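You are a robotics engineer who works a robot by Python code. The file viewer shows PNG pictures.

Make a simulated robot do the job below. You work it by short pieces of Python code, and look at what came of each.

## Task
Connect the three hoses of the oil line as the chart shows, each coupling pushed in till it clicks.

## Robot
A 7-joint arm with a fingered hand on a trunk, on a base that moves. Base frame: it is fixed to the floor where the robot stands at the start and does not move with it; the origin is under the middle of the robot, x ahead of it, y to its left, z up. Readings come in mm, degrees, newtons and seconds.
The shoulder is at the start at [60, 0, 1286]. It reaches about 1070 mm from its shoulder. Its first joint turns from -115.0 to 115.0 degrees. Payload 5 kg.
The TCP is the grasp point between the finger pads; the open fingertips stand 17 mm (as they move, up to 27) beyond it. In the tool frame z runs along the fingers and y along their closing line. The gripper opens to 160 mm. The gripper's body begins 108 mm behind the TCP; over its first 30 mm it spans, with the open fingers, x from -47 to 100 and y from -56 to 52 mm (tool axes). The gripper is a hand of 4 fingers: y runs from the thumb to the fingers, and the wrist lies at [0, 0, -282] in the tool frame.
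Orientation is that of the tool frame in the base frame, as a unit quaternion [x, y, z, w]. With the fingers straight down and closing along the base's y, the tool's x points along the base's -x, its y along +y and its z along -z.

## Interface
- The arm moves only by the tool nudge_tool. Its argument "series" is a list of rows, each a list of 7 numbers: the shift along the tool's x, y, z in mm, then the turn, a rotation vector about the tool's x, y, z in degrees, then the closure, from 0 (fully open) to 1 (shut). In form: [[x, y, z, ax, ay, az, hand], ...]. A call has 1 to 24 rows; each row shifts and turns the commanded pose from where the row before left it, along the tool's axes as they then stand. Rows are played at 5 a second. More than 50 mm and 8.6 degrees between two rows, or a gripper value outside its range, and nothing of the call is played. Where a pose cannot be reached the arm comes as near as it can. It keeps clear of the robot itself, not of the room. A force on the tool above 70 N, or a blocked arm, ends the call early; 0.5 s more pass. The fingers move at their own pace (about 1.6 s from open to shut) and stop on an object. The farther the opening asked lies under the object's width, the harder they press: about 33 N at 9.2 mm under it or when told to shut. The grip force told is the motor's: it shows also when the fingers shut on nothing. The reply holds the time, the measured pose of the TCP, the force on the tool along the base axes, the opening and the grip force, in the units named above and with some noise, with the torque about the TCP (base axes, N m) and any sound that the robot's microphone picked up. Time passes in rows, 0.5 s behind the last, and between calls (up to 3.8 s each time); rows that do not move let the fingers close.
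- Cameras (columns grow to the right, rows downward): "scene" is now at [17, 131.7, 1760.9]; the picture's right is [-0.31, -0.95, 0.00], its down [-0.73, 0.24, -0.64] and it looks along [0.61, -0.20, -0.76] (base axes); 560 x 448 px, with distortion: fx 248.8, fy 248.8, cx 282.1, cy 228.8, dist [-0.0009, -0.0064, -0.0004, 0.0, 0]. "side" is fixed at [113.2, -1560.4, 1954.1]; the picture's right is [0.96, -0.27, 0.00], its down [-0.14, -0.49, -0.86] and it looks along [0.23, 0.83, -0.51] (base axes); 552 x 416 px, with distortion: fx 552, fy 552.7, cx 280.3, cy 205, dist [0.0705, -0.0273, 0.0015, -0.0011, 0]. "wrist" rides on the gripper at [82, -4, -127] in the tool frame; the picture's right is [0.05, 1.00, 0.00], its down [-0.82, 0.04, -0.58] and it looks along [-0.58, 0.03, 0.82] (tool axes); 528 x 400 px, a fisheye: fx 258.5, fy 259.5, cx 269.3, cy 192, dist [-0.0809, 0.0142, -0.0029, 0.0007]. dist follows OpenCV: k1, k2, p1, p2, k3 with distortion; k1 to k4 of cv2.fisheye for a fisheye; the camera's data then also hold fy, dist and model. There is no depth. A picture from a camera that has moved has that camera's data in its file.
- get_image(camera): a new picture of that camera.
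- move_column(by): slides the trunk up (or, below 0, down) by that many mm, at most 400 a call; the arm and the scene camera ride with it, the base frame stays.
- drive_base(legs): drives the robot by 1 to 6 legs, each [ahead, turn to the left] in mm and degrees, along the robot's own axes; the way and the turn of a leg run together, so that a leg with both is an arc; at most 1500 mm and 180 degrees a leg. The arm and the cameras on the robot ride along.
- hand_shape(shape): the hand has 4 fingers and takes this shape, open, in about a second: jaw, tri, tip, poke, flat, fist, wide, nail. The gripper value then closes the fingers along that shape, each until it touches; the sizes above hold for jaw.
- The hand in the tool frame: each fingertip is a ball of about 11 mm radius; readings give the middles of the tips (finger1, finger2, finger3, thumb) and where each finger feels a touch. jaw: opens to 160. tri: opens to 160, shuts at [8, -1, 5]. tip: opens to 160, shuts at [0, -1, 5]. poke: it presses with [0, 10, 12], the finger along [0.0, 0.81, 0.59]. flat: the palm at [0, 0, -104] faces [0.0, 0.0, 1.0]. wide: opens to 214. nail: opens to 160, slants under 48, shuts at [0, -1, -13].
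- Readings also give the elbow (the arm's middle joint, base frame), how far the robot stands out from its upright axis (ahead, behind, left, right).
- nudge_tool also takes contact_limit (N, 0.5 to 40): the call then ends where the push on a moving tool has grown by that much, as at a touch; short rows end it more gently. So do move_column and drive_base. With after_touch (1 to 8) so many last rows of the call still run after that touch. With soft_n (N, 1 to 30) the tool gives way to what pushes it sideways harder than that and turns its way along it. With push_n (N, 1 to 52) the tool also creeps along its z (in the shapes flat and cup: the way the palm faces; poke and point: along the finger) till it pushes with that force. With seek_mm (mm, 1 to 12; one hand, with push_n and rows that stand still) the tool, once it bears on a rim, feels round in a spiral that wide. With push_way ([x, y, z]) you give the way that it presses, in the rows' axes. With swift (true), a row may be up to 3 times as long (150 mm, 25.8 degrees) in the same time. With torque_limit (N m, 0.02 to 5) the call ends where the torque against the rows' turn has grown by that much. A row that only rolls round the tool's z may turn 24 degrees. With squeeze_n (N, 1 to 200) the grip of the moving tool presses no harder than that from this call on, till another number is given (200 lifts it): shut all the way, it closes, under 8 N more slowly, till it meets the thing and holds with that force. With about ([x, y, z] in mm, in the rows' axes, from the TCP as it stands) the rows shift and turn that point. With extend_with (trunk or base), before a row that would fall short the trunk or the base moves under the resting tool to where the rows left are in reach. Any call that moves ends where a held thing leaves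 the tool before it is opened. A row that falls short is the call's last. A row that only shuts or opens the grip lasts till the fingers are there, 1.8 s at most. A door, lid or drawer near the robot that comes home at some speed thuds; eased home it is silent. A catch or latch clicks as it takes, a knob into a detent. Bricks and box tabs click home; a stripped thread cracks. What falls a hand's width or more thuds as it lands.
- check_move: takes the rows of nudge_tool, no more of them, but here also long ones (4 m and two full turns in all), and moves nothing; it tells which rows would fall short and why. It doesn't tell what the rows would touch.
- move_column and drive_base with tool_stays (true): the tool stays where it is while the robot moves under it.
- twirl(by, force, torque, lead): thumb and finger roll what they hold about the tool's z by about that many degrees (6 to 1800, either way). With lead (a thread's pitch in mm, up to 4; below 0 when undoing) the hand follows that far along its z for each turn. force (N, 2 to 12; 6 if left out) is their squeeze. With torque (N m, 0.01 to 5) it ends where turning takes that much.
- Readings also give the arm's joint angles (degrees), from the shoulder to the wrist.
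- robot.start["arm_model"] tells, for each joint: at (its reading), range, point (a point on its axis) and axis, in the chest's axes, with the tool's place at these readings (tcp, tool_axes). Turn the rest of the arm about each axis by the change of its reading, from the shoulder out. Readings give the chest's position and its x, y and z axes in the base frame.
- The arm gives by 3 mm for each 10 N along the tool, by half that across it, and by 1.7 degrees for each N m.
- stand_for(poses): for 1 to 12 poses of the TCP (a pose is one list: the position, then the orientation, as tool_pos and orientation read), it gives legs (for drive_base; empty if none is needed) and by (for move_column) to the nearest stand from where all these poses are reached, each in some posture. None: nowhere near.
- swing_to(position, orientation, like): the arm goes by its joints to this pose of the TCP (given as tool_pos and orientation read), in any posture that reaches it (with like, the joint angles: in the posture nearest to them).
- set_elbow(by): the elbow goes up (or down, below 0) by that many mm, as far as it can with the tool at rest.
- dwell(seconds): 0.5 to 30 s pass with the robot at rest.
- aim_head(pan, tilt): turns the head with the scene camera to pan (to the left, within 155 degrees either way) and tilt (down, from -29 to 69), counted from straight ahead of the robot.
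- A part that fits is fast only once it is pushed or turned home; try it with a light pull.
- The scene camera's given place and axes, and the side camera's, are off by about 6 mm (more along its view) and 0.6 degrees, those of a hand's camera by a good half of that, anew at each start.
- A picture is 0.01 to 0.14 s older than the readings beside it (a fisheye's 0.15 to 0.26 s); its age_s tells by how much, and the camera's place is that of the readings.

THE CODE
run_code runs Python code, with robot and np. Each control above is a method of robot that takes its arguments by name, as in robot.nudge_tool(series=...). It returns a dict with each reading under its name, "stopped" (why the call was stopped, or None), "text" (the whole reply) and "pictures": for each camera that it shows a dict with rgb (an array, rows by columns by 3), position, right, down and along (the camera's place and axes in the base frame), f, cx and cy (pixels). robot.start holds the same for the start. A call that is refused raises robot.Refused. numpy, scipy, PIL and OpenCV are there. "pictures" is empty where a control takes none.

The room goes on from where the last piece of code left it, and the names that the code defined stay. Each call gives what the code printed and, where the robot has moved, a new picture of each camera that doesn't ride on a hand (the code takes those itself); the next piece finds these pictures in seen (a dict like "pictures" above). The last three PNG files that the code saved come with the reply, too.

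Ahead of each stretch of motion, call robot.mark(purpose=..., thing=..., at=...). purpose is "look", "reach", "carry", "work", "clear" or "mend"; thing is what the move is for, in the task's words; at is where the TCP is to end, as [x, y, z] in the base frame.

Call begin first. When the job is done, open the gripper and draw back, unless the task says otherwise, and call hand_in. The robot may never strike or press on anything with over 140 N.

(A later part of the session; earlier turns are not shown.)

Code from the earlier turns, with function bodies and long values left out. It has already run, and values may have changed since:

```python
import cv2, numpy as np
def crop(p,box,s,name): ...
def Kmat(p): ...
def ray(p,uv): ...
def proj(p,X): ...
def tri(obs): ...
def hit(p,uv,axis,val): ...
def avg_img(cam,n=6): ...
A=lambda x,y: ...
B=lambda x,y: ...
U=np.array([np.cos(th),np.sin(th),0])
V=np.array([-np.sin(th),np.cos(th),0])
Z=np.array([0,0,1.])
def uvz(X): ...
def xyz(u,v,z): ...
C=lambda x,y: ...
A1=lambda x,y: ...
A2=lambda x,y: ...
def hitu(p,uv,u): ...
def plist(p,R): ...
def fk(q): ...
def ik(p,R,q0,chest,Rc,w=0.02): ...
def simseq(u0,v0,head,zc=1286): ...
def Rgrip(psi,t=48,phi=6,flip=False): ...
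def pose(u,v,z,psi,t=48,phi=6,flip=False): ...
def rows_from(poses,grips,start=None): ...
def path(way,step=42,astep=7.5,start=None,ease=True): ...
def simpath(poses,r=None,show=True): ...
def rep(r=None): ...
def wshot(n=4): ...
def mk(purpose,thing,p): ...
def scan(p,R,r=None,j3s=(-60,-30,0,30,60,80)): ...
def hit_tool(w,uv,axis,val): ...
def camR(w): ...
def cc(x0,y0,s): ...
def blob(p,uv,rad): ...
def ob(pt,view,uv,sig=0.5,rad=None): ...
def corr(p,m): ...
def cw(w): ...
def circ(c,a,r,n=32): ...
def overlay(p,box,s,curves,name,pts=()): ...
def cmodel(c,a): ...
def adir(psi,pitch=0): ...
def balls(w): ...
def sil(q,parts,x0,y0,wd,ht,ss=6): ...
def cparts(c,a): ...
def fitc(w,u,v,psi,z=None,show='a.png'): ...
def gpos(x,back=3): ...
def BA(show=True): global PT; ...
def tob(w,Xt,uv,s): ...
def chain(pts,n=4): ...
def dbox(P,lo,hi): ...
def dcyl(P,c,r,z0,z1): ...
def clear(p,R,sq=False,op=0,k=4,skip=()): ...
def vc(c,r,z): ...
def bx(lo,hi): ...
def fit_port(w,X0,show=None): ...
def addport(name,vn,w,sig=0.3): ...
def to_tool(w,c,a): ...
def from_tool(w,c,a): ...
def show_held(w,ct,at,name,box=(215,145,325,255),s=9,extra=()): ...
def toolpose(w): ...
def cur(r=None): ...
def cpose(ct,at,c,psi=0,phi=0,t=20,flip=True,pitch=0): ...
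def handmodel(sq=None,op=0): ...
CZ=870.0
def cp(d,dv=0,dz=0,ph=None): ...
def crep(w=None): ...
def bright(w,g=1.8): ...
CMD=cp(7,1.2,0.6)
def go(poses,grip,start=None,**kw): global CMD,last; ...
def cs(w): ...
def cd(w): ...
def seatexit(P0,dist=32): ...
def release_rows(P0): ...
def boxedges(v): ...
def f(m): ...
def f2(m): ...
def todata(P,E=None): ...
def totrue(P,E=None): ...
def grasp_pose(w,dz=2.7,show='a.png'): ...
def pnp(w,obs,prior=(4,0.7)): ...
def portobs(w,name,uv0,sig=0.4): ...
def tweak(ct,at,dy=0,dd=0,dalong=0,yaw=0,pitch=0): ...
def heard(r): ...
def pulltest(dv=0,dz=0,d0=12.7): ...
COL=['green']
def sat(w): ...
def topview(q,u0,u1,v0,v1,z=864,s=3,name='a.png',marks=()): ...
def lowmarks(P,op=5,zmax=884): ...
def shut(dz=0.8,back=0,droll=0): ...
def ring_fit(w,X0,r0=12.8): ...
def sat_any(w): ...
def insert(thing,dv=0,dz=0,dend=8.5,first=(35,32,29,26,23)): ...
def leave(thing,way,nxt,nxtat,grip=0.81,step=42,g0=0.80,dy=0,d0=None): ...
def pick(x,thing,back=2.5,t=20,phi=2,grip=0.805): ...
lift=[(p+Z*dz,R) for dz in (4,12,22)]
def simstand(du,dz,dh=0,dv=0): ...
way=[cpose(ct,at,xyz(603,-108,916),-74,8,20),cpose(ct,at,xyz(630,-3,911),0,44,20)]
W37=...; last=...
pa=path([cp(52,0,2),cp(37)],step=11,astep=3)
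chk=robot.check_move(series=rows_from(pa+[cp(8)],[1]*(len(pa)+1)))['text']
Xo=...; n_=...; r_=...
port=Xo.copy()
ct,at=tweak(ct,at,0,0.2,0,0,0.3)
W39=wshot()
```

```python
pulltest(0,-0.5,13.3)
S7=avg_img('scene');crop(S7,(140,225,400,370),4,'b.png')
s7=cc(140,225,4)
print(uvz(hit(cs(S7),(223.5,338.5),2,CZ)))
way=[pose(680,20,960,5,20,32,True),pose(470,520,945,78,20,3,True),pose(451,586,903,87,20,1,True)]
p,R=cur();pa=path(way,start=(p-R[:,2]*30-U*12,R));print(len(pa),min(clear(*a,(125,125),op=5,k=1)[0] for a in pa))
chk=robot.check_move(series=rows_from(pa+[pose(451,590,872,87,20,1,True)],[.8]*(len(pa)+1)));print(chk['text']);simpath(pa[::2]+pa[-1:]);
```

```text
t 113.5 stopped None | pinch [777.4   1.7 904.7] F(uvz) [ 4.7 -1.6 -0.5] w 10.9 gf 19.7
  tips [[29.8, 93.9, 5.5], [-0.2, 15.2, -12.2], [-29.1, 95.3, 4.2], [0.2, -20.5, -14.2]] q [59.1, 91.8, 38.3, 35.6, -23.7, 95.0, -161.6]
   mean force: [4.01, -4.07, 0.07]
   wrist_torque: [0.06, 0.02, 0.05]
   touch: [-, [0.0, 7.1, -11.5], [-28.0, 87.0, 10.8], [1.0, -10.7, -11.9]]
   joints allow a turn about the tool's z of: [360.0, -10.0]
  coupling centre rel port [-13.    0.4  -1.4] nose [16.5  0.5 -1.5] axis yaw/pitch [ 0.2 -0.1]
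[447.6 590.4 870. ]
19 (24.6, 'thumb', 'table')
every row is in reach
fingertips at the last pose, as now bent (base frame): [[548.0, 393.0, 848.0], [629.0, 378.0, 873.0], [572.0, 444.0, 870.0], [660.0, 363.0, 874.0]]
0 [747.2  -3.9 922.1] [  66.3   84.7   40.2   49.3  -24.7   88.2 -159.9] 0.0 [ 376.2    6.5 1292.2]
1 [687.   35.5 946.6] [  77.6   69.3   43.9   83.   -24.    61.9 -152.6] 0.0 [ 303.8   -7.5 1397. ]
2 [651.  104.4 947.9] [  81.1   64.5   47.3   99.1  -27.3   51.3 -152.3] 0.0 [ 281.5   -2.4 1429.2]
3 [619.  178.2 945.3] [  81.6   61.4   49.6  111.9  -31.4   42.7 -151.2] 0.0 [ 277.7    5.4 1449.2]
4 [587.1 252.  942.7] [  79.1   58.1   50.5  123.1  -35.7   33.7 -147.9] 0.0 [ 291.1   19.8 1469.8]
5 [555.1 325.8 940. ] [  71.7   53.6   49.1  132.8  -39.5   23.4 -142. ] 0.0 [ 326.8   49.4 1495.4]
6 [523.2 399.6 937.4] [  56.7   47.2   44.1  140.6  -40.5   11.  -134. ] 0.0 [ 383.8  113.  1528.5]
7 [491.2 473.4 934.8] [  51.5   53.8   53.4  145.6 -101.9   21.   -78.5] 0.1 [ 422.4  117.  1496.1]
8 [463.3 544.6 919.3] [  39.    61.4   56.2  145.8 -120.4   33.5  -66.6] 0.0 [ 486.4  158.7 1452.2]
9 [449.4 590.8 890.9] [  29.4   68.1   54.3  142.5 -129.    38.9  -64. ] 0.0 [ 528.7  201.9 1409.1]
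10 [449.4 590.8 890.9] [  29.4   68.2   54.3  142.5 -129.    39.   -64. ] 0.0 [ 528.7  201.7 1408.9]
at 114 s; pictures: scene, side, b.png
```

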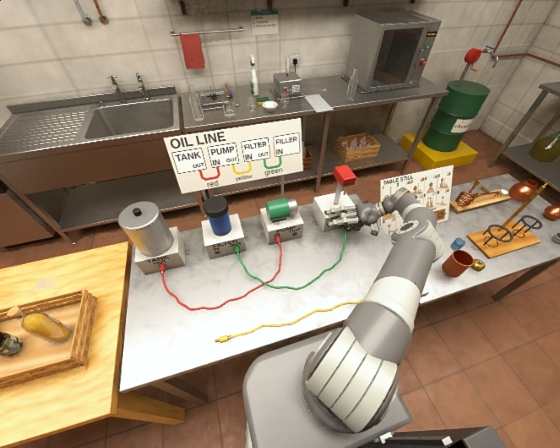

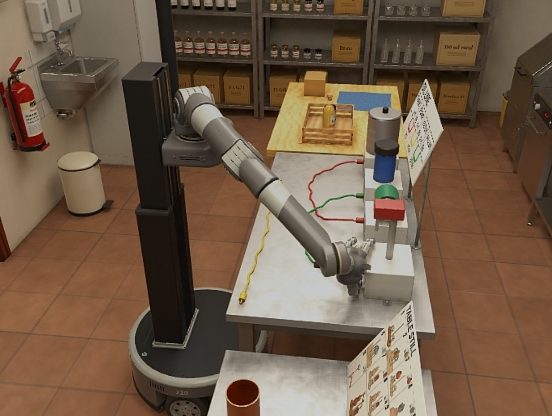

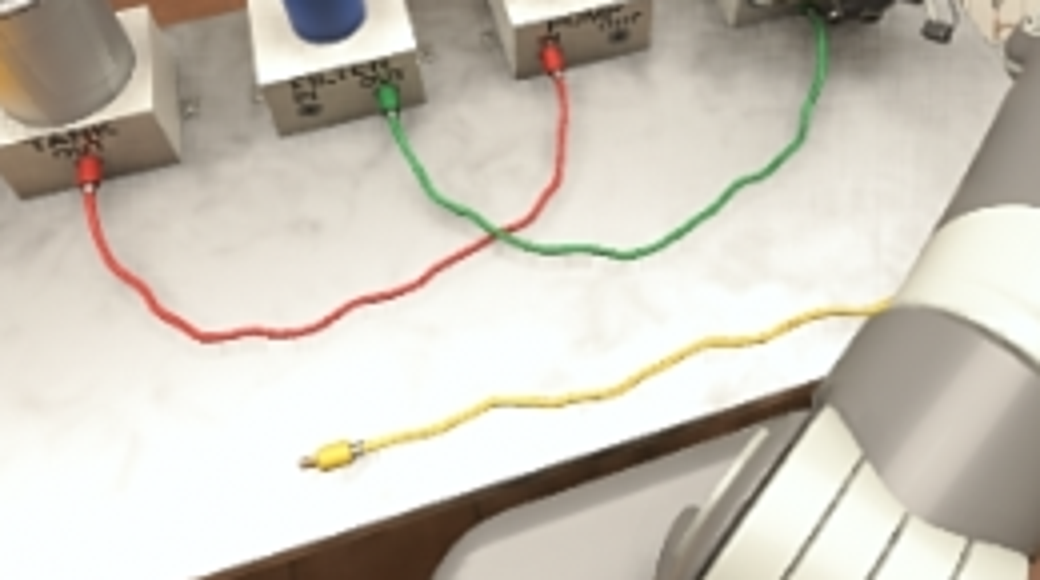

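```python
way=[pose(690,20,960,5,20,32,True),pose(610,470,955,58,20,8,True),pose(490,580,930,82,20,2,True),pose(449,586,903,87,20,1,True)]
p,R=cur();pa=path(way,start=(p-R[:,2]*30-U*12,R));print(len(pa),min(clear(*a,(125,125),op=5,k=1)[0] for a in pa))
chk=robot.check_move(series=rows_from(pa+[pose(449,590,872,87,20,1,True)],[.8]*(len(pa)+1)));print(chk['text']);simpath(pa[::2]+pa[-1:]);
if chk['text'].startswith('every'):
    leave('green hose, right coupling',way,'yellow hose, left coupling',pose(449,589,873,87,20,1,True)[0],g0=0.83,dy=0.8,grip=0.80,step=45)
    W40=wshot();crop(W40,(0,0,528,400),2,'b.png');COL[0]='yellow'
    xg=fitc(W40,448,592,87,show='a.png');print(xg)
```

```text
20 (24.7, 'thumb', 'table')
every row is in reach
fingertips at the last pose, as now bent (base frame): [[547.0, 394.0, 848.0], [628.0, 379.0, 873.0], [571.0, 445.0, 869.0], [659.0, 363.0, 874.0]]
0 [748.8  -3.9 922.2] [  66.    84.8   40.2   48.9  -24.7   88.4 -159.9] 0.0 [ 377.7    7.2 1291.3]
1 [698.1  37.  947. ] [  76.2   69.6   43.8   81.6  -23.9   62.1 -151.9] 0.0 [ 312.6   -5.2 1394.7]
2 [678.3 111.7 949.2] [  77.3   64.5   46.7   96.7  -26.3   50.8 -149.2] 0.0 [ 304.4    4.1 1428.4]
3 [663.3 191.5 947.9] [  74.8   61.    48.4  107.9  -29.2   41.6 -145.6] 0.0 [ 317.1   18.9 1451. ]
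4 [648.2 271.4 946.6] [  68.9   57.3   48.7  117.   -32.    32.8 -140.4] 0.0 [ 345.8   44.5 1473.8]
5 [633.2 351.2 945.3] [  58.8   52.9   47.2  123.7  -34.2   24.3 -133.6] 0.0 [ 387.9   88.6 1498.5]
6 [618.1 431.1 944. ] [  44.2   48.1   43.5  127.7  -35.5   17.  -125.8] 0.0 [ 432.8  157.8 1523.5]
7 [583.3 499.4 937.7] [  29.1   44.2   38.1  131.8  -36.2    9.6 -120.4] 0.0 [ 459.2  232.3 1542.1]
8 [523.8 553.3 925.3] [  12.1   41.2   29.9  137.5  -34.    -1.  -118.4] 0.0 [ 468.8  313.5 1555.1]
9 [460.9 588.9 899.8] [  -7.2   42.    19.3  141.8  -25.2  -13.5 -121.2] 0.0 [ 471.4  402.4 1549. ]
10 [447.4 590.8 890.9] [ -10.8   43.2   16.9  142.7  -23.3  -16.9 -121.6] 0.0 [ 473.3  419.5 1542.7]
t 114.3 stopped None | pinch [776.8   3.5 903.4] F(uvz) [-0.2 -0.7  0.1] w 19.0 gf 0.0
  tips [[29.9, 96.3, 3.0], [0.6, 19.6, -10.8], [-30.1, 96.3, 3.6], [-0.1, -25.5, -13.8]] q [58.9, 91.9, 38.4, 35.5, -23.7, 95.0, -161.4]
   wrist_torque: [0.03, 0.01, 0.03]
   joints allow a turn about the tool's z of: [360.0, -10.0]
22 (15.0, 'thumb', 'table')
t 119.4 stopped None | pinch [448.3 585.2 905. ] F(uvz) [ 0.3 -0.4  0. ] w 31.0 gf 0.1
  tips [[30.6, 125.1, -15.0], [0.4, 25.5, -10.2], [-30.3, 123.9, -14.4], [0.6, -28.5, -13.4]] q [-8.0, 43.4, 19.4, 142.8, -19.8, -15.7, -126.7]
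   wrist_torque: [-0.02, 0.0, -0.01]
   joints allow a turn about the tool's z of: [360.0, -180.0]
[449.3 590.8  88.6]
at 119 s; pictures: scene, side, b.png, a.png
```

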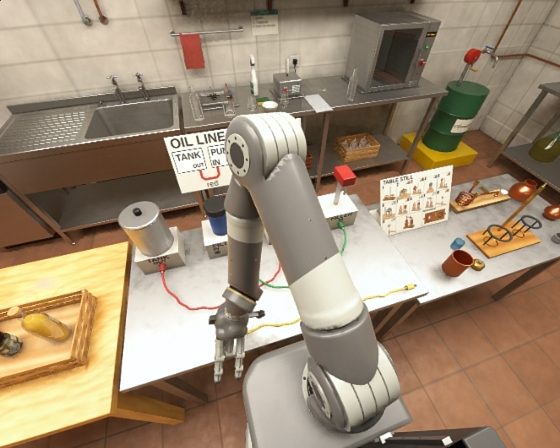

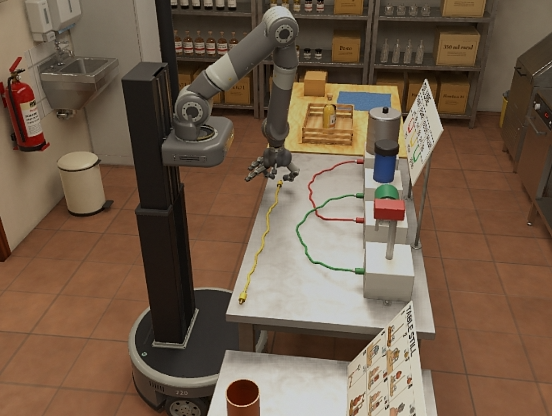

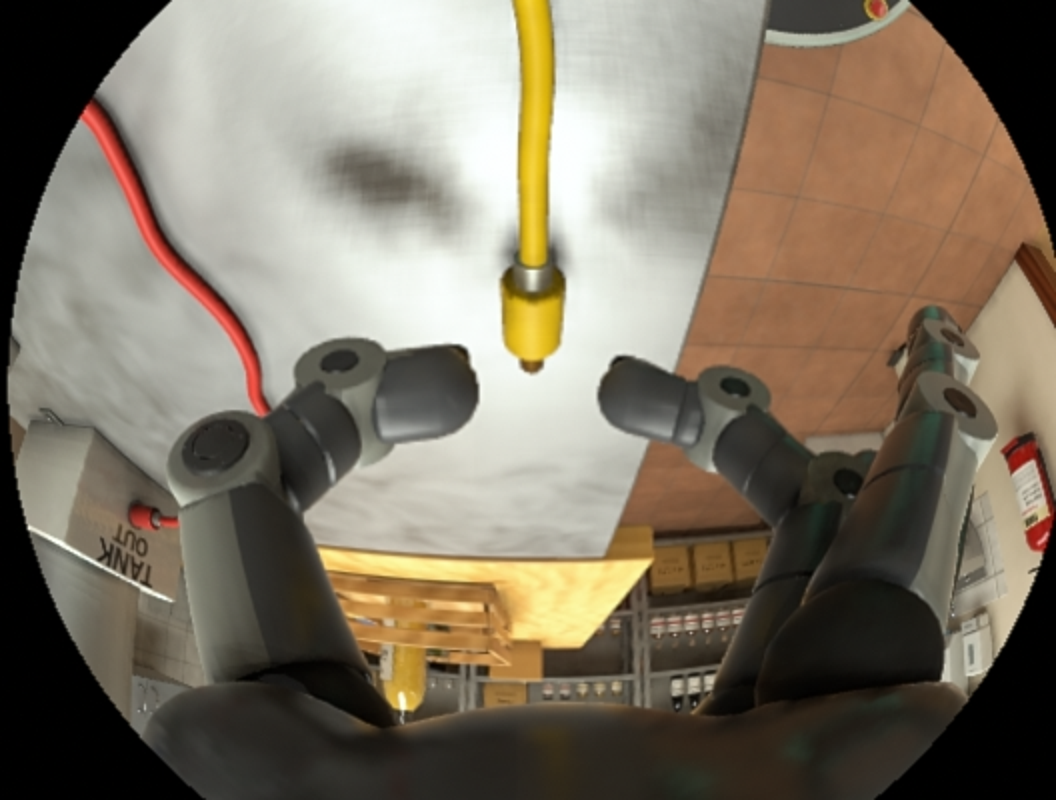

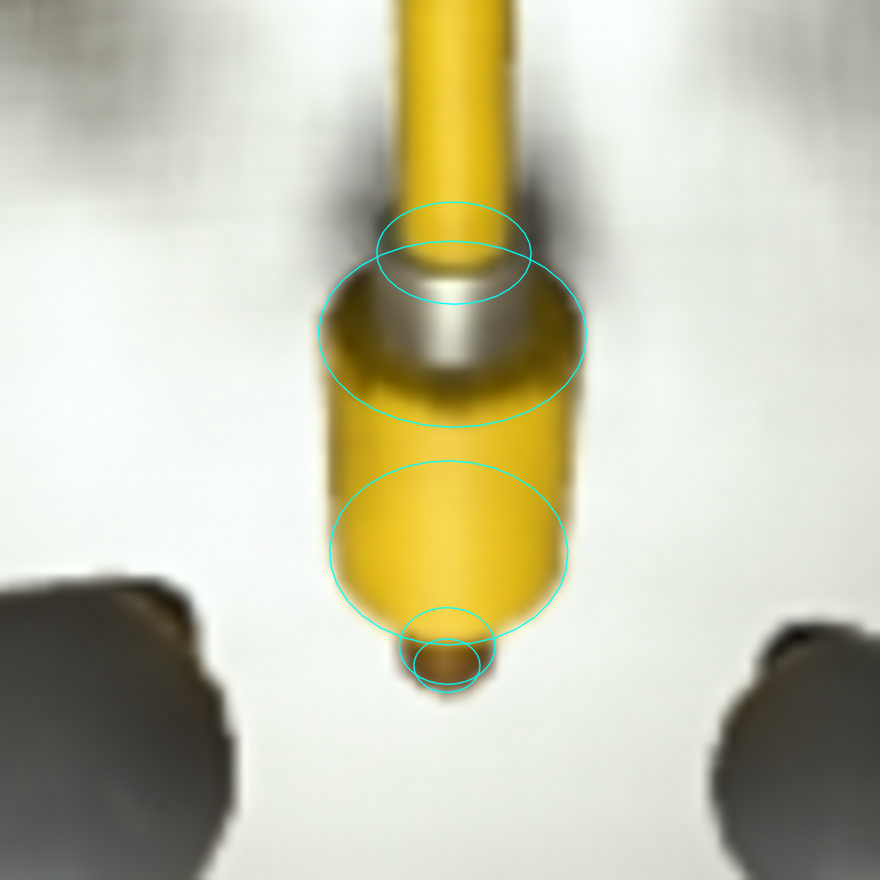

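```python
ok=pick(xg,'yellow hose, left coupling',phi=1)
W41=wshot()
if ok:
    ct,at=grasp_pose(W41)
    port=PT['filtIN'].copy();T_,FL_,phi=20,True,8
    p,R=CMD
    lift=[(p+Z*dz,R) for dz in (4,12,24)]
    way=[cpose(ct,at,xyz(490,590,950),75,4,20),cpose(ct,at,xyz(650,570,955),22,8,20),cpose(ct,at,xyz(700,562,918),3,8,20),cp(64,0,2)]
    pa=lift+path(way,step=30,astep=7,start=lift[-1]);pa.append(pa[-1]);print(len(pa))
    print([clear(*a,(94,94),k=1)[0][0] for a in pa])
    print(robot.check_move(series=rows_from(pa+[cp(10)],[1]*(len(pa)+1))[:24])['text']);simpath(pa[::2]+[cp(10)])
```

```text
t 121.9 stopped stopped in row 7: the force on the tool changed by as much as was asked; the commanded pose now lies on the row's line, as far along as the tool got | pinch [448.7 587.1 872.2] F(uvz) [ 0.2 -0.1  1. ] w 31.5 gf 0.0
  tips [[30.6, 125.1, -15.0], [0.4, 25.5, -10.2], [-30.3, 123.9, -14.4], [-0.5, -28.3, -13.8]] q [-11.6, 48.7, 15.8, 140.0, -19.3, -18.7, -127.5]
   wrist_torque: [0.0, -0.01, 0.01]
   touch: [-, -, -, [7.7, -18.9, -1.4]]
   joints allow a turn about the tool's z of: [360.0, -170.0]
   stopped in row 7: the force on the tool changed by as much as was asked; the commanded pose now lies on the row's line, as far along as the tool got
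touch z 874.5
t 123.4 stopped None | pinch [449.  587.1 871.9] F(uvz) [-0.6 -0.   0.6] w 14.1 gf 8.6
  tips [[29.7, 115.3, -7.1], [0.0, 14.4, -11.9], [-30.1, 114.6, -7.9], [0.6, -20.9, -14.6]] q [-11.6, 48.9, 15.7, 139.9, -19.3, -18.8, -127.5]
   mean force: [0.13, -0.05, 1.99]
   wrist_torque: [0.0, -0.03, -0.04]
   touch: [-, [-0.6, 7.2, -12.8], -, [0.9, -10.5, -14.3]]
   joints allow a turn about the tool's z of: [360.0, -170.0]
on table [449.7 593.4  88.3] hand psi 88.1 ct [-4.  -2.1 -8.6] at [-0.942, -0.004, 0.337]
19
[-18.8, -10.8, 1.2, 11.6, 37.6, 55.9, 62.8, 64.2, 65.8, 67.3, 68.9, 70.5, 71.4, 66.2, 54.3, 40.7, 26.5, 20.5, 20.5]
every row is in reach
fingertips at the last pose, as now bent (base frame): [[953.0, 335.0, 905.0], [938.0, 231.0, 906.0], [1003.0, 310.0, 927.0], [924.0, 198.0, 904.0]]
0 [446.9 591.8 865.6] [ -11.4   47.9   16.1  140.3  -20.   -18.3 -126.7] 0.0 [ 490.1  425.6 1517.2]
1 [446.9 591.8 885.6] [  -9.7   44.4   18.1  141.7  -21.8  -15.6 -125.8] 0.0 [ 477.2  415.  1536.2]
2 [471.4 590.6 919. ] [  -1.7   39.6   24.8  141.3  -22.2   -7.9 -122.3] 0.0 [ 460.6  377.5 1561.1]
3 [510.  587.4 941.5] [   3.5   37.    28.4  139.   -18.3   -3.6 -117.2] 0.0 [ 448.6  355.4 1574. ]
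4 [551.8 583.  942.8] [   2.2   37.1   25.7  135.8  -11.7   -4.3 -110.9] 0.0 [ 449.4  359.3 1573.2]
5 [593.6 578.6 944.2] [  -0.8   37.2   21.9  132.1   -4.5   -4.4 -104.5] 0.0 [ 449.9  370.7 1571.9]
6 [635.3 574.1 944.9] [ -5.7  37.6  16.5 127.6   3.1  -3.5 -98. ] 0.0 [ 450.5  390.  1569.2]
7 [673.9 569.  927.1] [-13.4  41.    8.6 122.4  12.   -4.4 -91. ] 0.0 [ 460.   424.  1552.5]
8 [715.5 565.  899.3] [-19.7  46.7   1.7 115.   18.8  -3.5 -85.4] 0.0 [ 475.2  458.3 1522.7]
9 [725.8 564.9 893.4] [-20.2  48.1   0.8 113.   19.3  -2.8 -85. ] 0.0 [ 479.7  462.3 1515.1]
10 [779.8 564.9 891.4] [-19.5  51.8  -0.9 103.4  16.8   4.4 -87.3] 0.0 [ 494.9  462.6 1494.2]
at 123 s; pictures: scene, side, a.png
```

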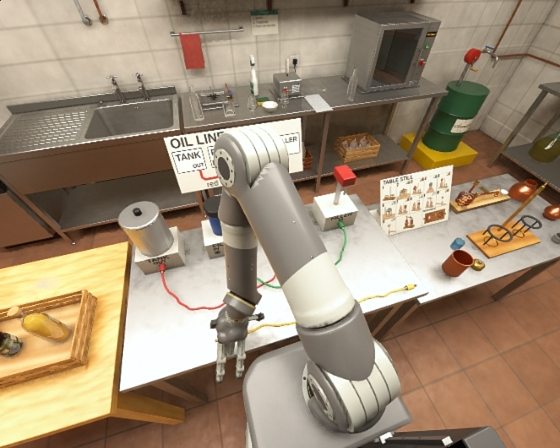

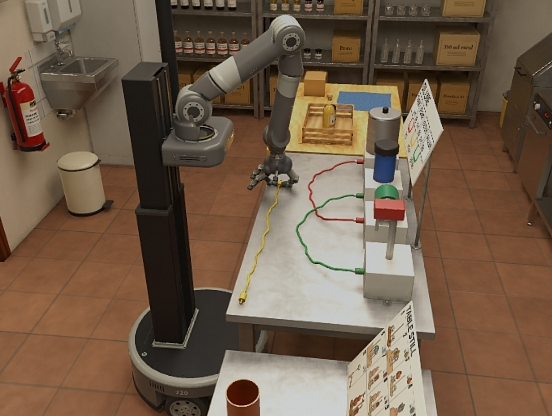

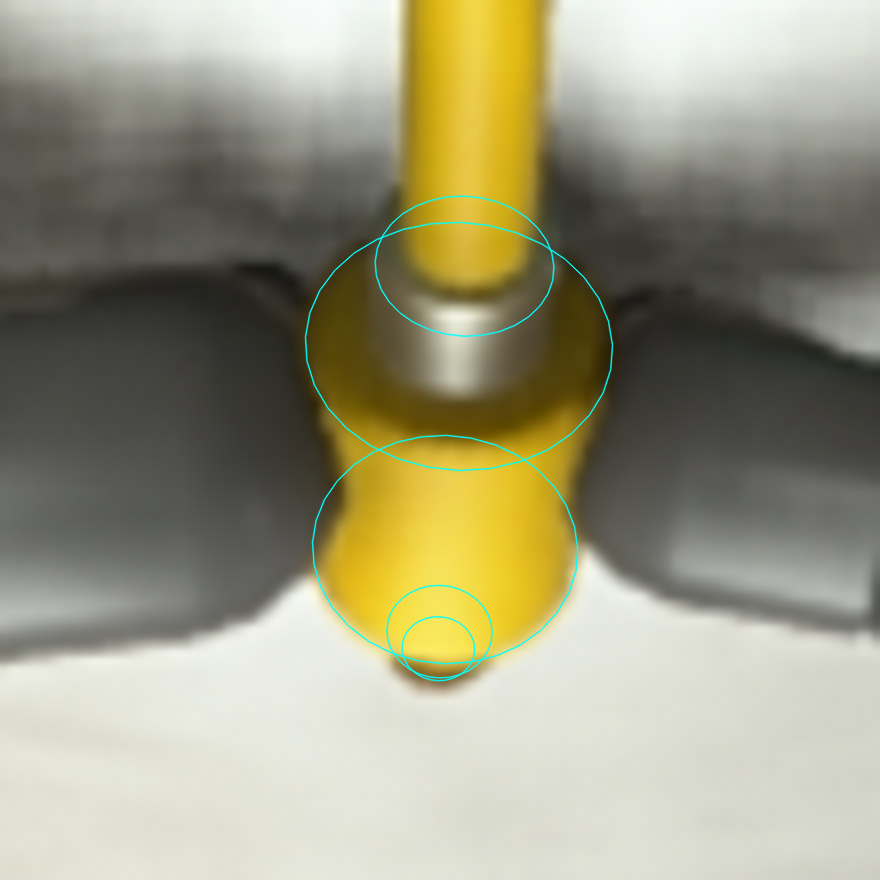

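```python
mk('carry','yellow hose, left coupling to FILTER IN',cp(15)[0])
go(pa,1.0,start=CMD);rep();crep()
W42=wshot();crop(bright(W42,1.4),(0,0,528,400),2,'b.png')
show_held(bright(W42,1.5),ct,at,'a.png',box=(205,145,335,275),s=8,extra=[circ(port,U,13),circ(port,U,5)])
```

```text
t 127.7 stopped None | pinch [720.5 560.7 905.2] F(uvz) [-0.8 -0.4 -0.8] w 12.1 gf 9.3
  tips [[29.8, 92.7, 5.2], [0.0, 14.4, -11.9], [-29.8, 93.0, 4.3], [0.5, -22.0, -13.5]] q [-19.5, 48.1, 1.3, 113.2, 15.7, -3.2, -81.9]
   wrist_torque: [0.0, -0.01, 0.0]
   touch: [-, [-0.1, 7.1, -11.8], -, [-0.6, -11.6, -12.7]]
   joints allow a turn about the tool's z of: [320.0, -250.0]
  coupling centre rel port [-63.3  -1.4   1.6] nose [-33.8  -1.2   1.7] axis yaw/pitch [0.4 0.1]
at 128 s; pictures: scene, side, b.png, a.png
```

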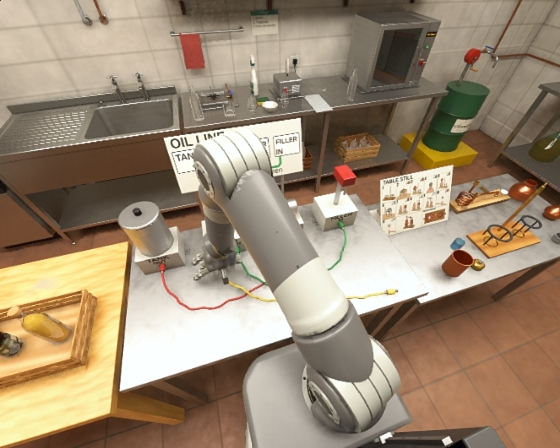

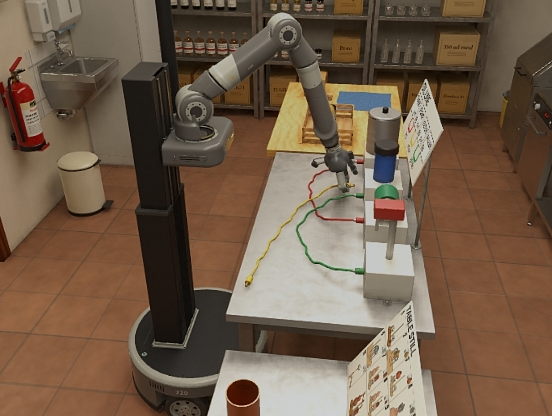

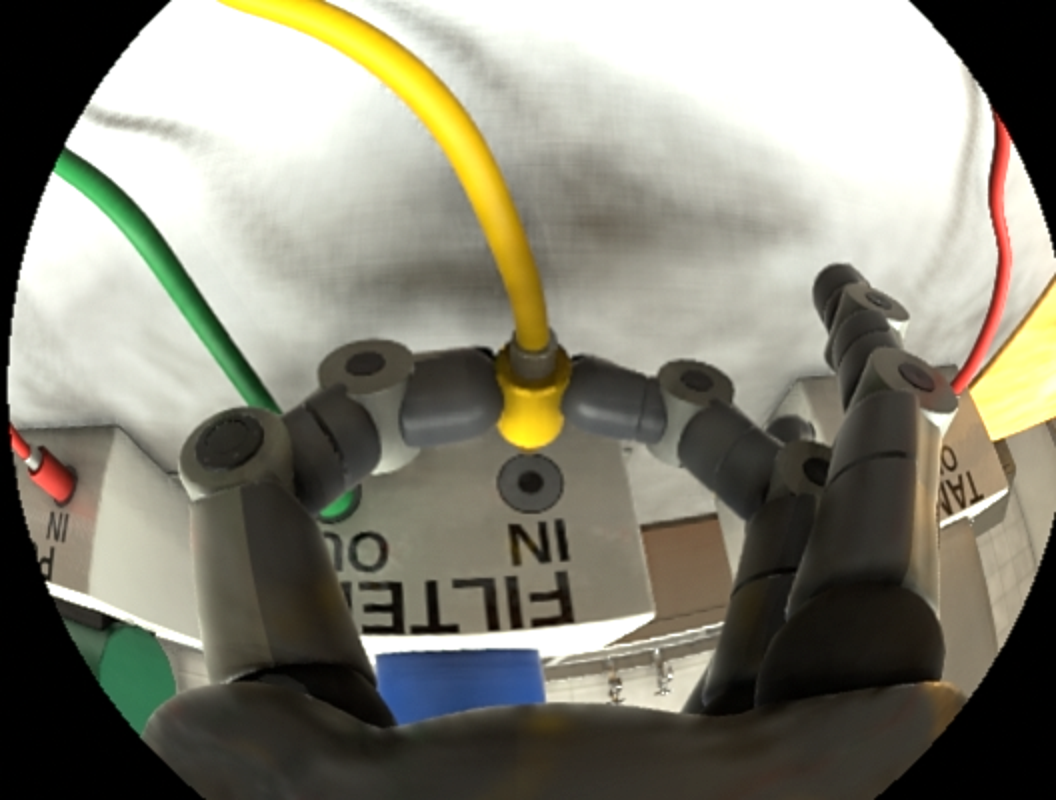

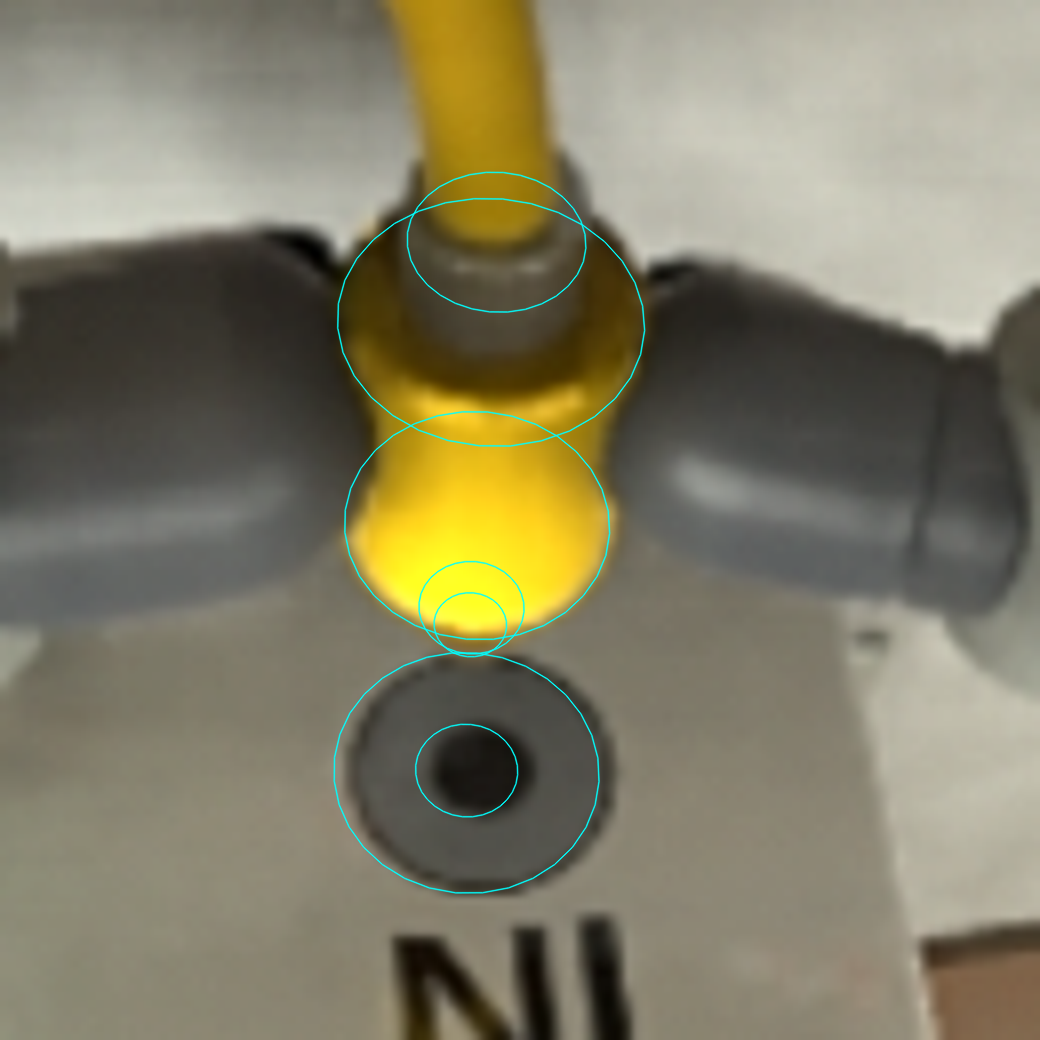

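```python
Xo,r_,n_=ring_fit(W42,port+1.3*V);print(uvz(Xo),r_,n_)
port=Xo.copy();ct,at=tweak(ct,at,0.3,-0.7,0,0.1,1.3)
print(clear(*cp(13),(93,93),k=4))
pa=path([cp(50),cp(36)],step=11,astep=3);pa.append(pa[-1])
go(pa,1.0);rep();crep()
W43=wshot();show_held(bright(W43,1.5),ct,at,'a.png',extra=[circ(port,U,13),circ(port,U,5)])
Xo,r_,n_=ring_fit(W43,port);print(uvz(Xo),r_,n_)
```

```text
[790.6 563.  900.7] 13.443207439859304 53
[(6.5, 'thumb', 'filter'), (8.3, 'f2', 'filter'), (9.0, 'f3', 'filter'), (19.3, 'f1', 'table')]
t 128.9 stopped None | pinch [750.1 564.3 903.5] F(uvz) [-0.4  0.2 -1.1] w 12.3 gf 9.3
  tips [[29.8, 93.8, 4.5], [0.0, 14.4, -11.9], [-29.9, 94.1, 3.8], [0.5, -22.0, -13.5]] q [-20.3, 50.2, -0.5, 107.0, 13.9, 3.5, -83.0]
   wrist_torque: [0.04, -0.02, 0.04]
   touch: [-, [-0.5, 6.2, -11.5], -, [0.3, -12.1, -12.8]]
   joints allow a turn about the tool's z of: [320.0, -170.0]
  coupling centre rel port [-36.1   0.1   0.2] nose [-6.6  0.1  0.1] axis yaw/pitch [-0.1 -0.1]
[790.6 562.4 901. ] 13.474685766583196 40
at 129 s; pictures: scene, side, a.png
```

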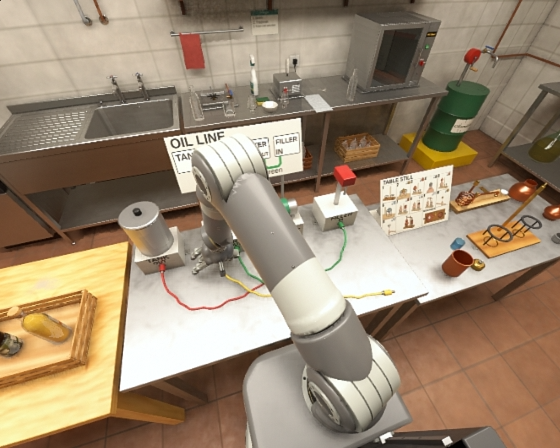

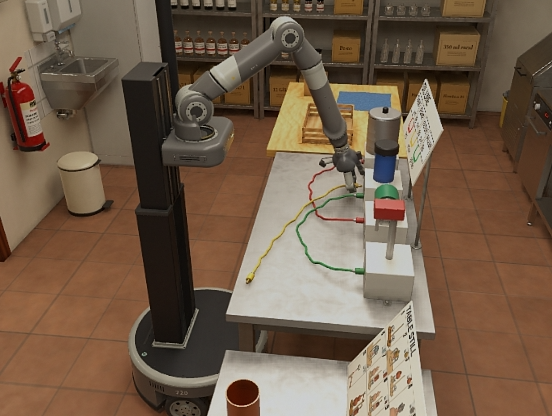

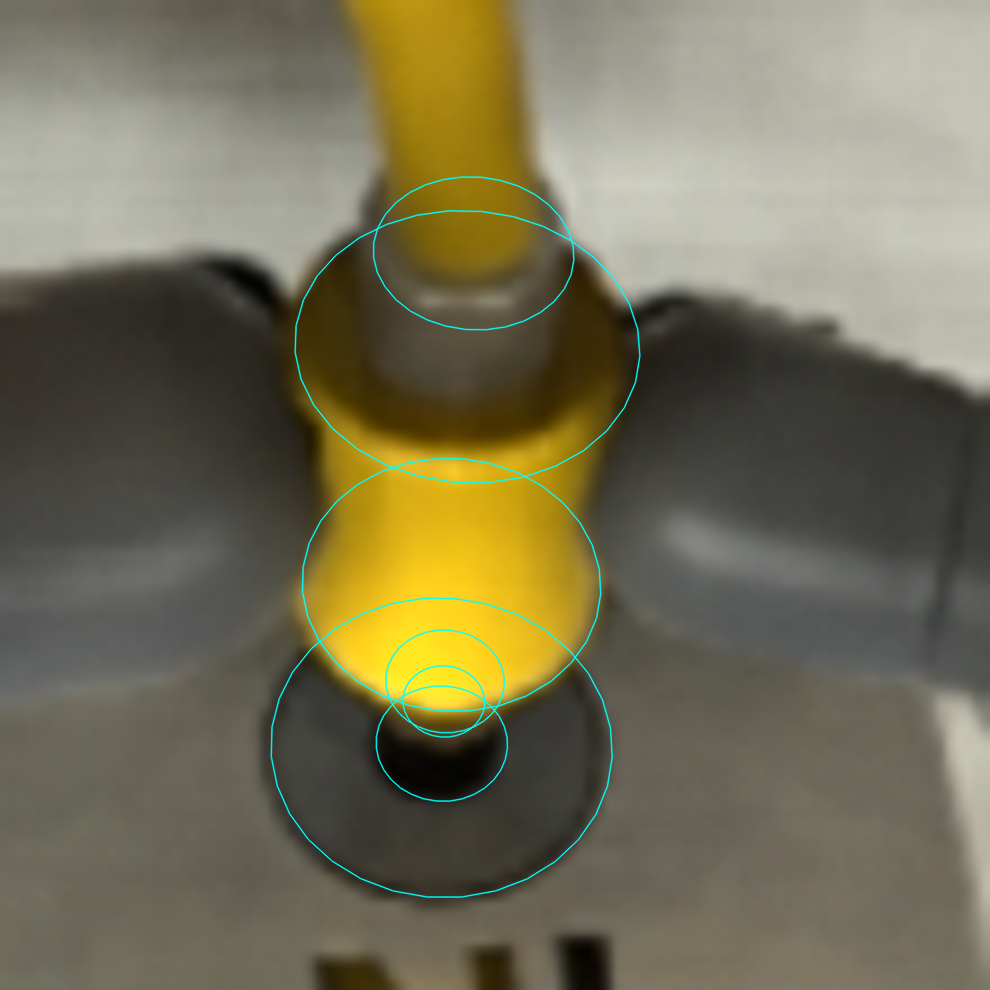

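```python
port=hitu(cw(W43),proj(cw(W43),Xo),790.2);ct,at=tweak(ct,at,-0.4,0,0,0.5,0)
r=insert('yellow hose, left coupling into FILTER IN',0,0,first=(33,30,27,24),dend=8.5)
W44=wshot();show_held(bright(W44,1.5),ct,at,'a.png',extra=[circ(port,U,13),circ(port,U,5)])
if heard(r):
    p,R=cur();d0=(port-p-R@ct)@U;print('seated at',d0);pulltest(0,0,d0)
S8=avg_img('scene');D8=avg_img('side');crop(D8,(225,160,385,320),6,'c.png');crop(S8,(320,215,440,320),8,'b.png')
```

```text
t 130.5 stopped None | pinch [760.3 564.4 904.4] F(uvz) [-3.6 -0.4  0.1] w 12.8 gf 15.9
  tips [[29.8, 93.8, 4.5], [0.0, 14.4, -11.9], [-29.9, 94.1, 3.8], [0.5, -22.0, -13.5]] q [-20.3, 50.9, -1.1, 105.0, 13.5, 5.0, -83.0]
   wrist_torque: [0.0, -0.03, 0.01]
   touch: [-, [-0.7, 7.3, -12.1], -, [1.5, -12.1, -12.8]]
   joints allow a turn about the tool's z of: [320.0, -160.0]
  coupling centre rel port [-23.9   2.3  -0.1] nose [ 5.6  2.3 -0. ] axis yaw/pitch [-0.   0.1]
t 132.0 stopped None | pinch [772.2 563.5 903.9] F(uvz) [-10.4  -0.3   0.6] w 12.2 gf 20.0
  tips [[29.8, 93.8, 4.5], [0.0, 14.4, -11.9], [-29.9, 94.1, 3.8], [-0.1, -21.5, -14.8]] q [-20.1, 51.8, -1.4, 102.7, 12.7, 6.8, -83.4]
   wrist_torque: [-0.04, -0.08, 0.0]
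   touch: [-, [0.0, 7.1, -12.5], -, [0.0, -10.4, -13.7]]
   joints allow a turn about the tool's z of: [320.0, -160.0]
   heard: snap
  coupling centre rel port [-12.2   1.2  -0.1] nose [17.3  1.2 -0.2] axis yaw/pitch [-0.1 -0.1]
seated at 12.2293782024092
t 132.9 stopped None | pinch [771.5 563.5 905.5] F(uvz) [ 1.2  1.  -2.7] w 11.7 gf 19.7
  tips [[29.8, 93.8, 4.5], [0.0, 14.4, -11.9], [-29.9, 94.1, 3.8], [-0.1, -21.5, -14.8]] q [-20.1, 51.5, -1.2, 103.2, 12.7, 6.3, -83.2]
   mean force: [0.12, -0.19, -2.34]
   wrist_torque: [0.0, 0.01, 0.04]
   touch: [-, [-0.8, 7.2, -12.5], -, [-0.1, -11.2, -13.8]]
   joints allow a turn about the tool's z of: [320.0, -160.0]
  coupling centre rel port [-13.1   1.2  -0.1] nose [16.4  1.2 -0.1] axis yaw/pitch [-0.1  0. ]
at 133 s; pictures: scene, side, a.png, c.png, b.png
```

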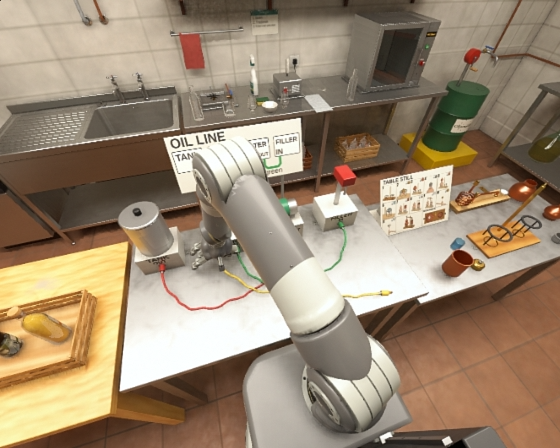

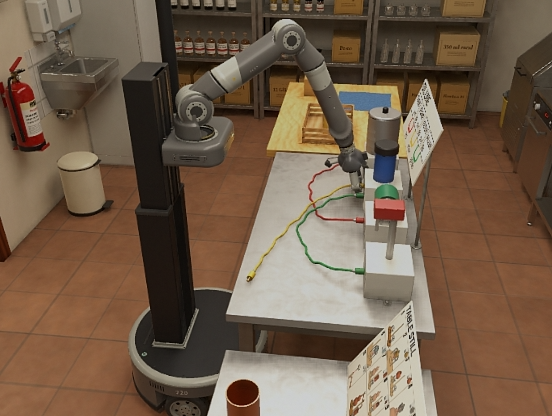

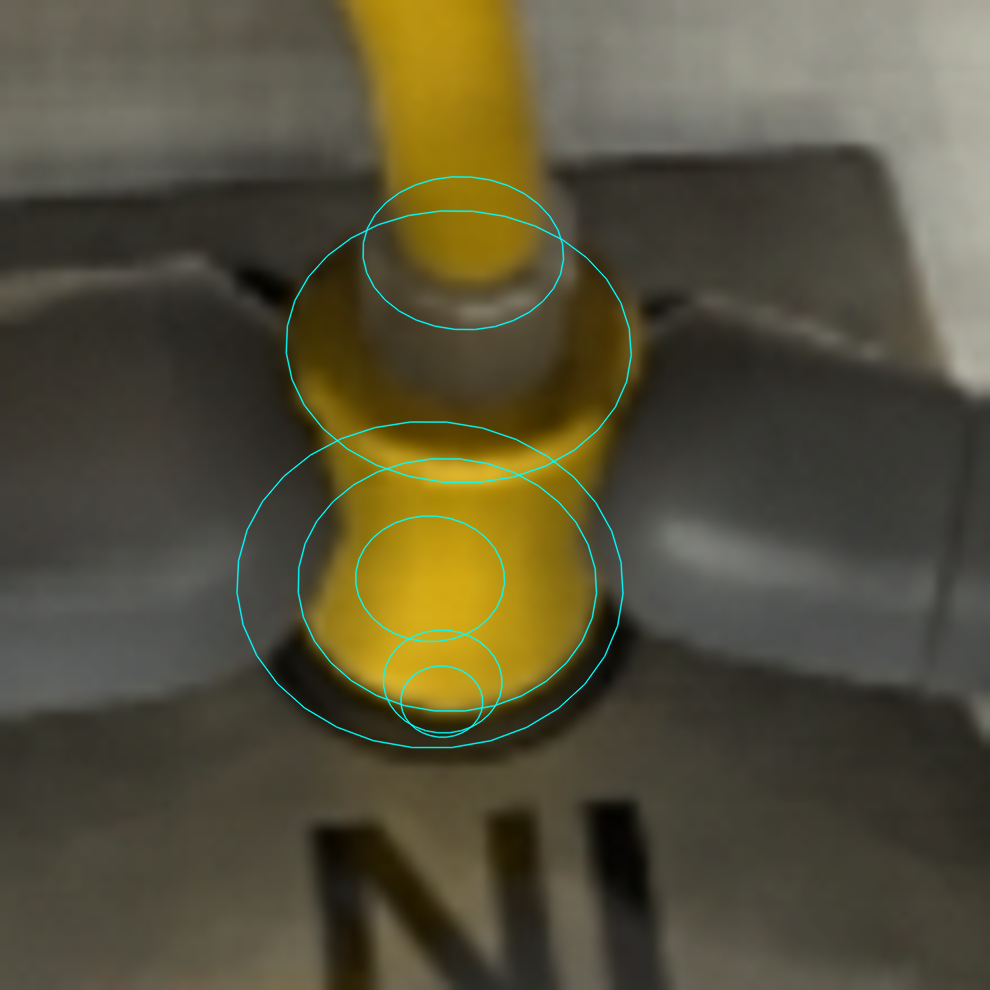

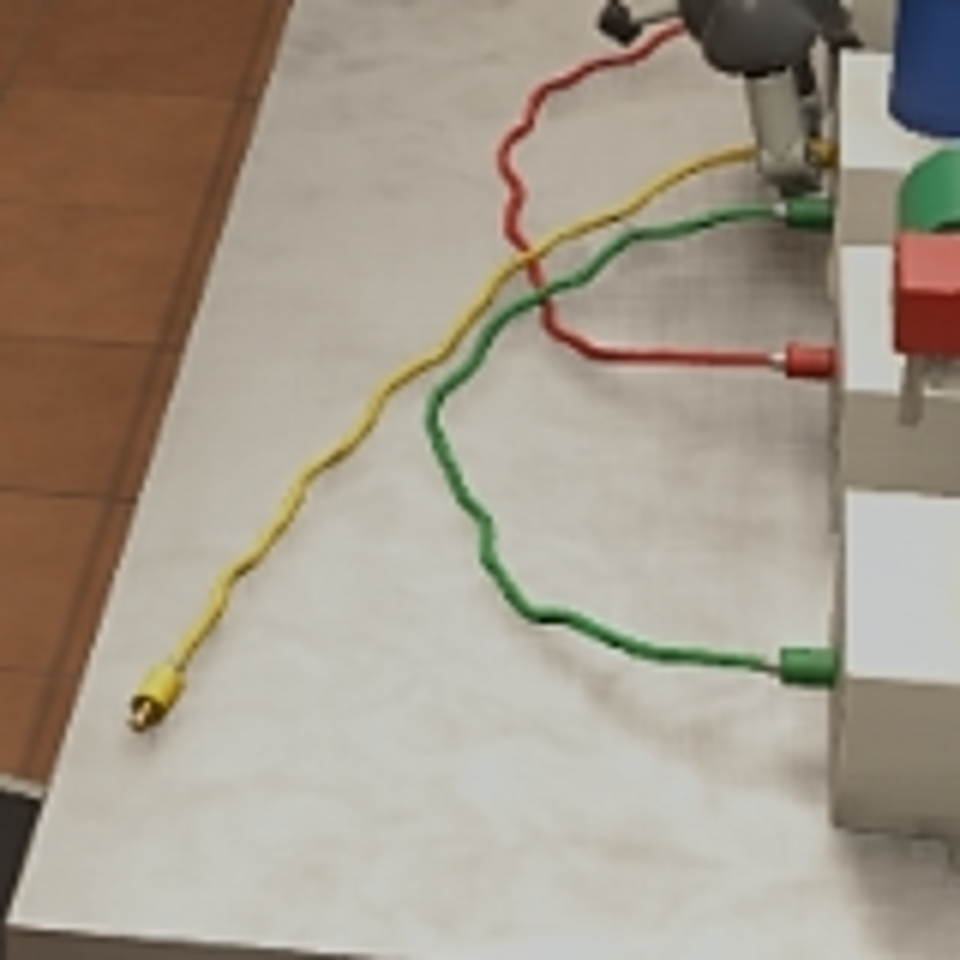

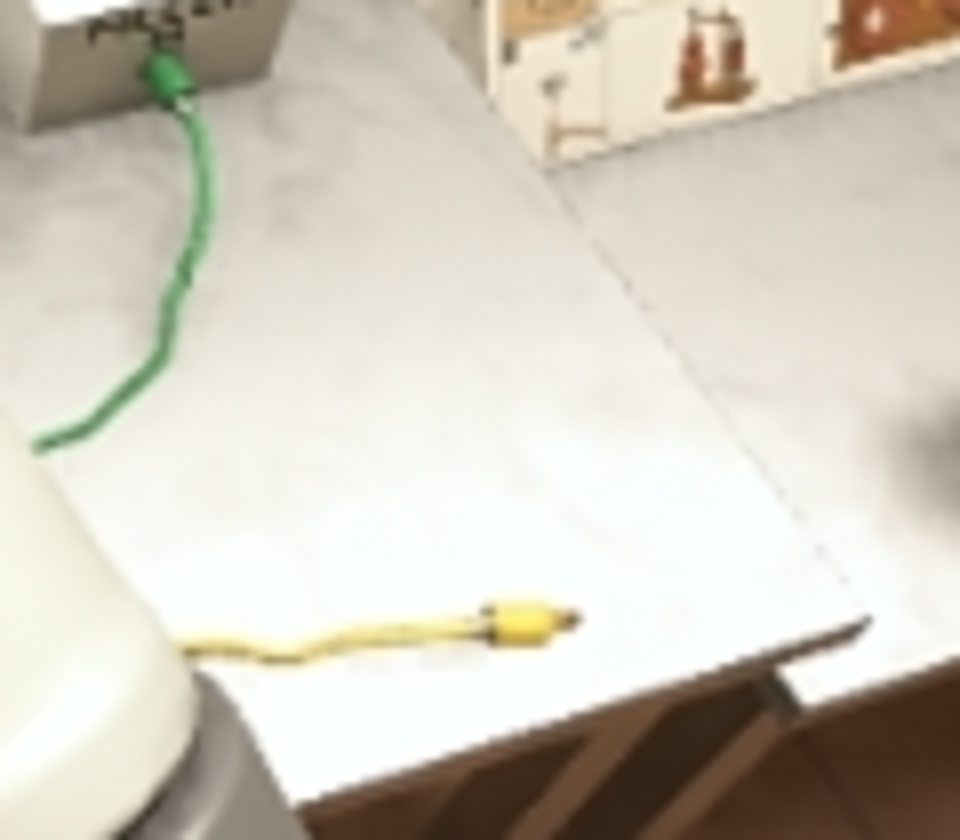

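```python
tg=(CMD[0]-2.5*U-0.8*Z,CMD[1]);go([tg,tg,tg],1.0,start=CMD);rep();crep()
s8=cc(320,215,8);d8=cc(225,160,6)
g=uvz(hit(cs(S8),s8(523,623),2,CZ));g2=uvz(hit(cd(D8),d8(156,694),2,CZ))
n1=uvz(hit(cs(S8),s8(580,618),2,CZ));h1=uvz(hit(cs(S8),s8(440,631),2,CZ-2))
print(g,g2,np.degrees(np.arctan2(n1[1]-h1[1],n1[0]-h1[0])))
gps=np.degrees(np.arctan2(n1[1]-h1[1],n1[0]-h1[0]));g=(g+g2)/2
way=[pose(690,550,950,-8,20,6,True),pose(520,60,950,-85,20,3,True),pose(g[0]+2,g[1]+6,903,gps,20,2,True)]
p,R=cur();pa=path(way,start=(p-R[:,2]*30-U*12,R));print(len(pa),min(clear(*a,(125,125),op=5,k=1)[0] for a in pa))
chk=robot.check_move(series=rows_from(pa,[.8]*len(pa)));print(chk['text']);simpath(pa[::2]+pa[-1:]);
```

```text
t 133.6 stopped None | pinch [770.8 564.1 902.1] F(uvz) [5.8 0.2 0. ] w 11.7 gf 20.5
  tips [[29.8, 93.8, 4.5], [0.0, 14.4, -11.9], [-29.9, 94.1, 3.8], [-0.1, -21.5, -14.8]] q [-20.0, 51.6, -1.2, 103.3, 12.7, 6.1, -83.1]
   mean force: [5.25, -1.33, -0.18]
   wrist_torque: [0.02, 0.04, 0.05]
   touch: [-, [0.2, 6.4, -12.4], -, [0.1, -11.1, -13.3]]
   joints allow a turn about the tool's z of: [320.0, -160.0]
  coupling centre rel port [-13.3   2.2  -1.1] nose [16.2  2.1 -1. ] axis yaw/pitch [-0.1  0.2]
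[435.8 -28.4 870. ] [437.  -27.8 870. ] -102.14283762691939
19 (22.4, 'f3', 'tank')
every row is in reach
fingertips at the last pose, as now bent (base frame): [[481.0, -225.0, 881.0], [403.0, -198.0, 904.0], [448.0, -271.0, 902.0], [374.0, -176.0, 906.0]]
0 [739.6 561.1 924.5] [-23.5  44.7  -3.4 111.8  14.8   4.  -80.4] 0.0 [ 463.1  470.9 1533.3]
1 [684.7 520.5 937.9] [-32.1  39.3 -11.4 123.5  23.2  -1.8 -72.9] 0.0 [ 423.4  492.1 1561.1]
2 [657.9 445.  938.1] [-28.1  36.9 -13.1 130.5  26.8  -5.8 -68.7] 0.0 [ 423.2  468.7 1572.3]
3 [631.5 369.1 938.1] [-21.7  35.4 -14.1 135.6  28.9  -8.7 -65. ] 0.0 [ 428.   438.3 1579.5]
4 [605.1 293.1 938.1] [-13.7  34.5 -15.  138.8  29.5 -10.4 -62.1] 0.0 [ 434.2  402.2 1583.2]
5 [578.8 217.2 938. ] [ -4.8  34.5 -16.5 139.8  29.2 -10.4 -60.1] 0.0 [ 439.3  362.8 1583.6]
6 [552.4 141.2 938. ] [  3.8  35.3 -18.9 138.4  28.7  -8.5 -59.2] 0.0 [ 442.5  323.4 1580.2]
7 [523.9  67.1 935.6] [ 11.6  37.4 -21.7 134.9  28.7  -5.  -58.8] 0.0 [ 446.4  285.8 1571.2]
8 [476.4   9.7 911.9] [ 21.9  41.8 -20.5 132.2  29.4  -5.9 -56.6] 0.0 [ 451.3  233.7 1549.9]
9 [439.3 -27.1 890.9] [ 29.1  45.6 -19.7 129.5  30.   -6.4 -55. ] 0.0 [ 450.2  194.4 1530.2]
10 [439.3 -27.1 890.9] [ 29.1  45.6 -19.7 129.5  30.   -6.4 -55. ] 0.0 [ 450.2  194.4 1530.2]
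at 134 s; pictures: scene, side
```

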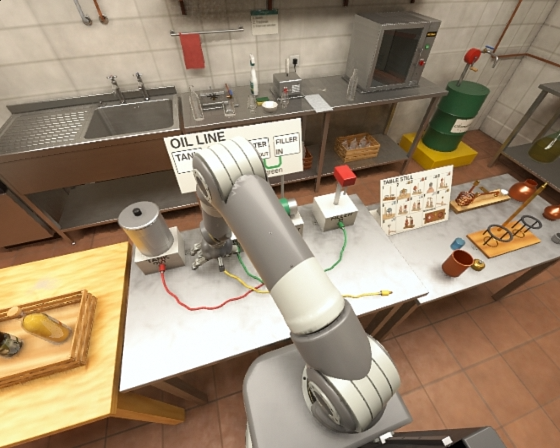

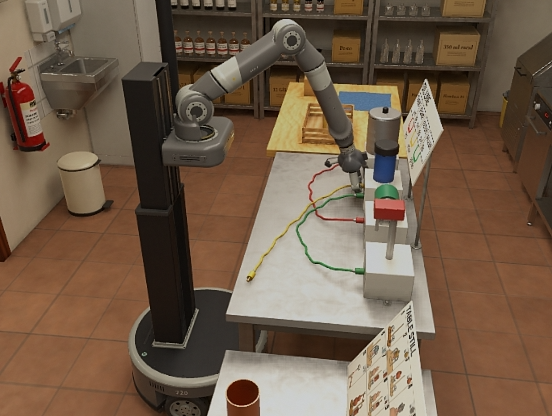

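```python
leave('yellow hose, left coupling',way,'yellow hose, right coupling',pose(g[0],g[1]+2,873,gps,20,2,True)[0],g0=0.81,grip=0.80,step=44)
W45=wshot();crop(W45,(0,0,528,400),2,'b.png')
xg=fitc(W45,g[0]+2,g[1]+3,gps,show='a.png');print(xg)
```

```text
t 134.3 stopped None | pinch [770.9 565.2 903.1] F(uvz) [-0.5 -2.6  1.3] w 15.7 gf 0.0
  tips [[29.8, 93.8, 4.5], [-0.2, 17.3, -11.6], [-29.9, 94.1, 3.8], [-0.3, -23.7, -15.3]] q [-20.3, 51.8, -1.3, 102.9, 12.7, 6.4, -83.0]
   wrist_torque: [0.04, -0.01, -0.01]
   touch: [-, -, -, [0.5, -11.7, -13.9]]
   joints allow a turn about the tool's z of: [320.0, -160.0]
21 (12.1, 'f3', 'tank')
t 139.0 stopped None | pinch [435.9 -19.2 902.5] F(uvz) [-0.   0.5  0.2] w 31.0 gf 0.1
  tips [[30.5, 122.0, -11.3], [0.4, 26.5, -11.0], [-29.6, 124.9, -14.5], [-0.7, -27.7, -13.9]] q [29.2, 45.5, -19.4, 130.0, 30.1, -7.0, -54.4]
   wrist_torque: [-0.01, -0.01, -0.02]
   joints allow a turn about the tool's z of: [280.0, -280.0]
[ 439.4  -23.4 -101.7]
at 139 s; pictures: scene, side, b.png, a.png
```

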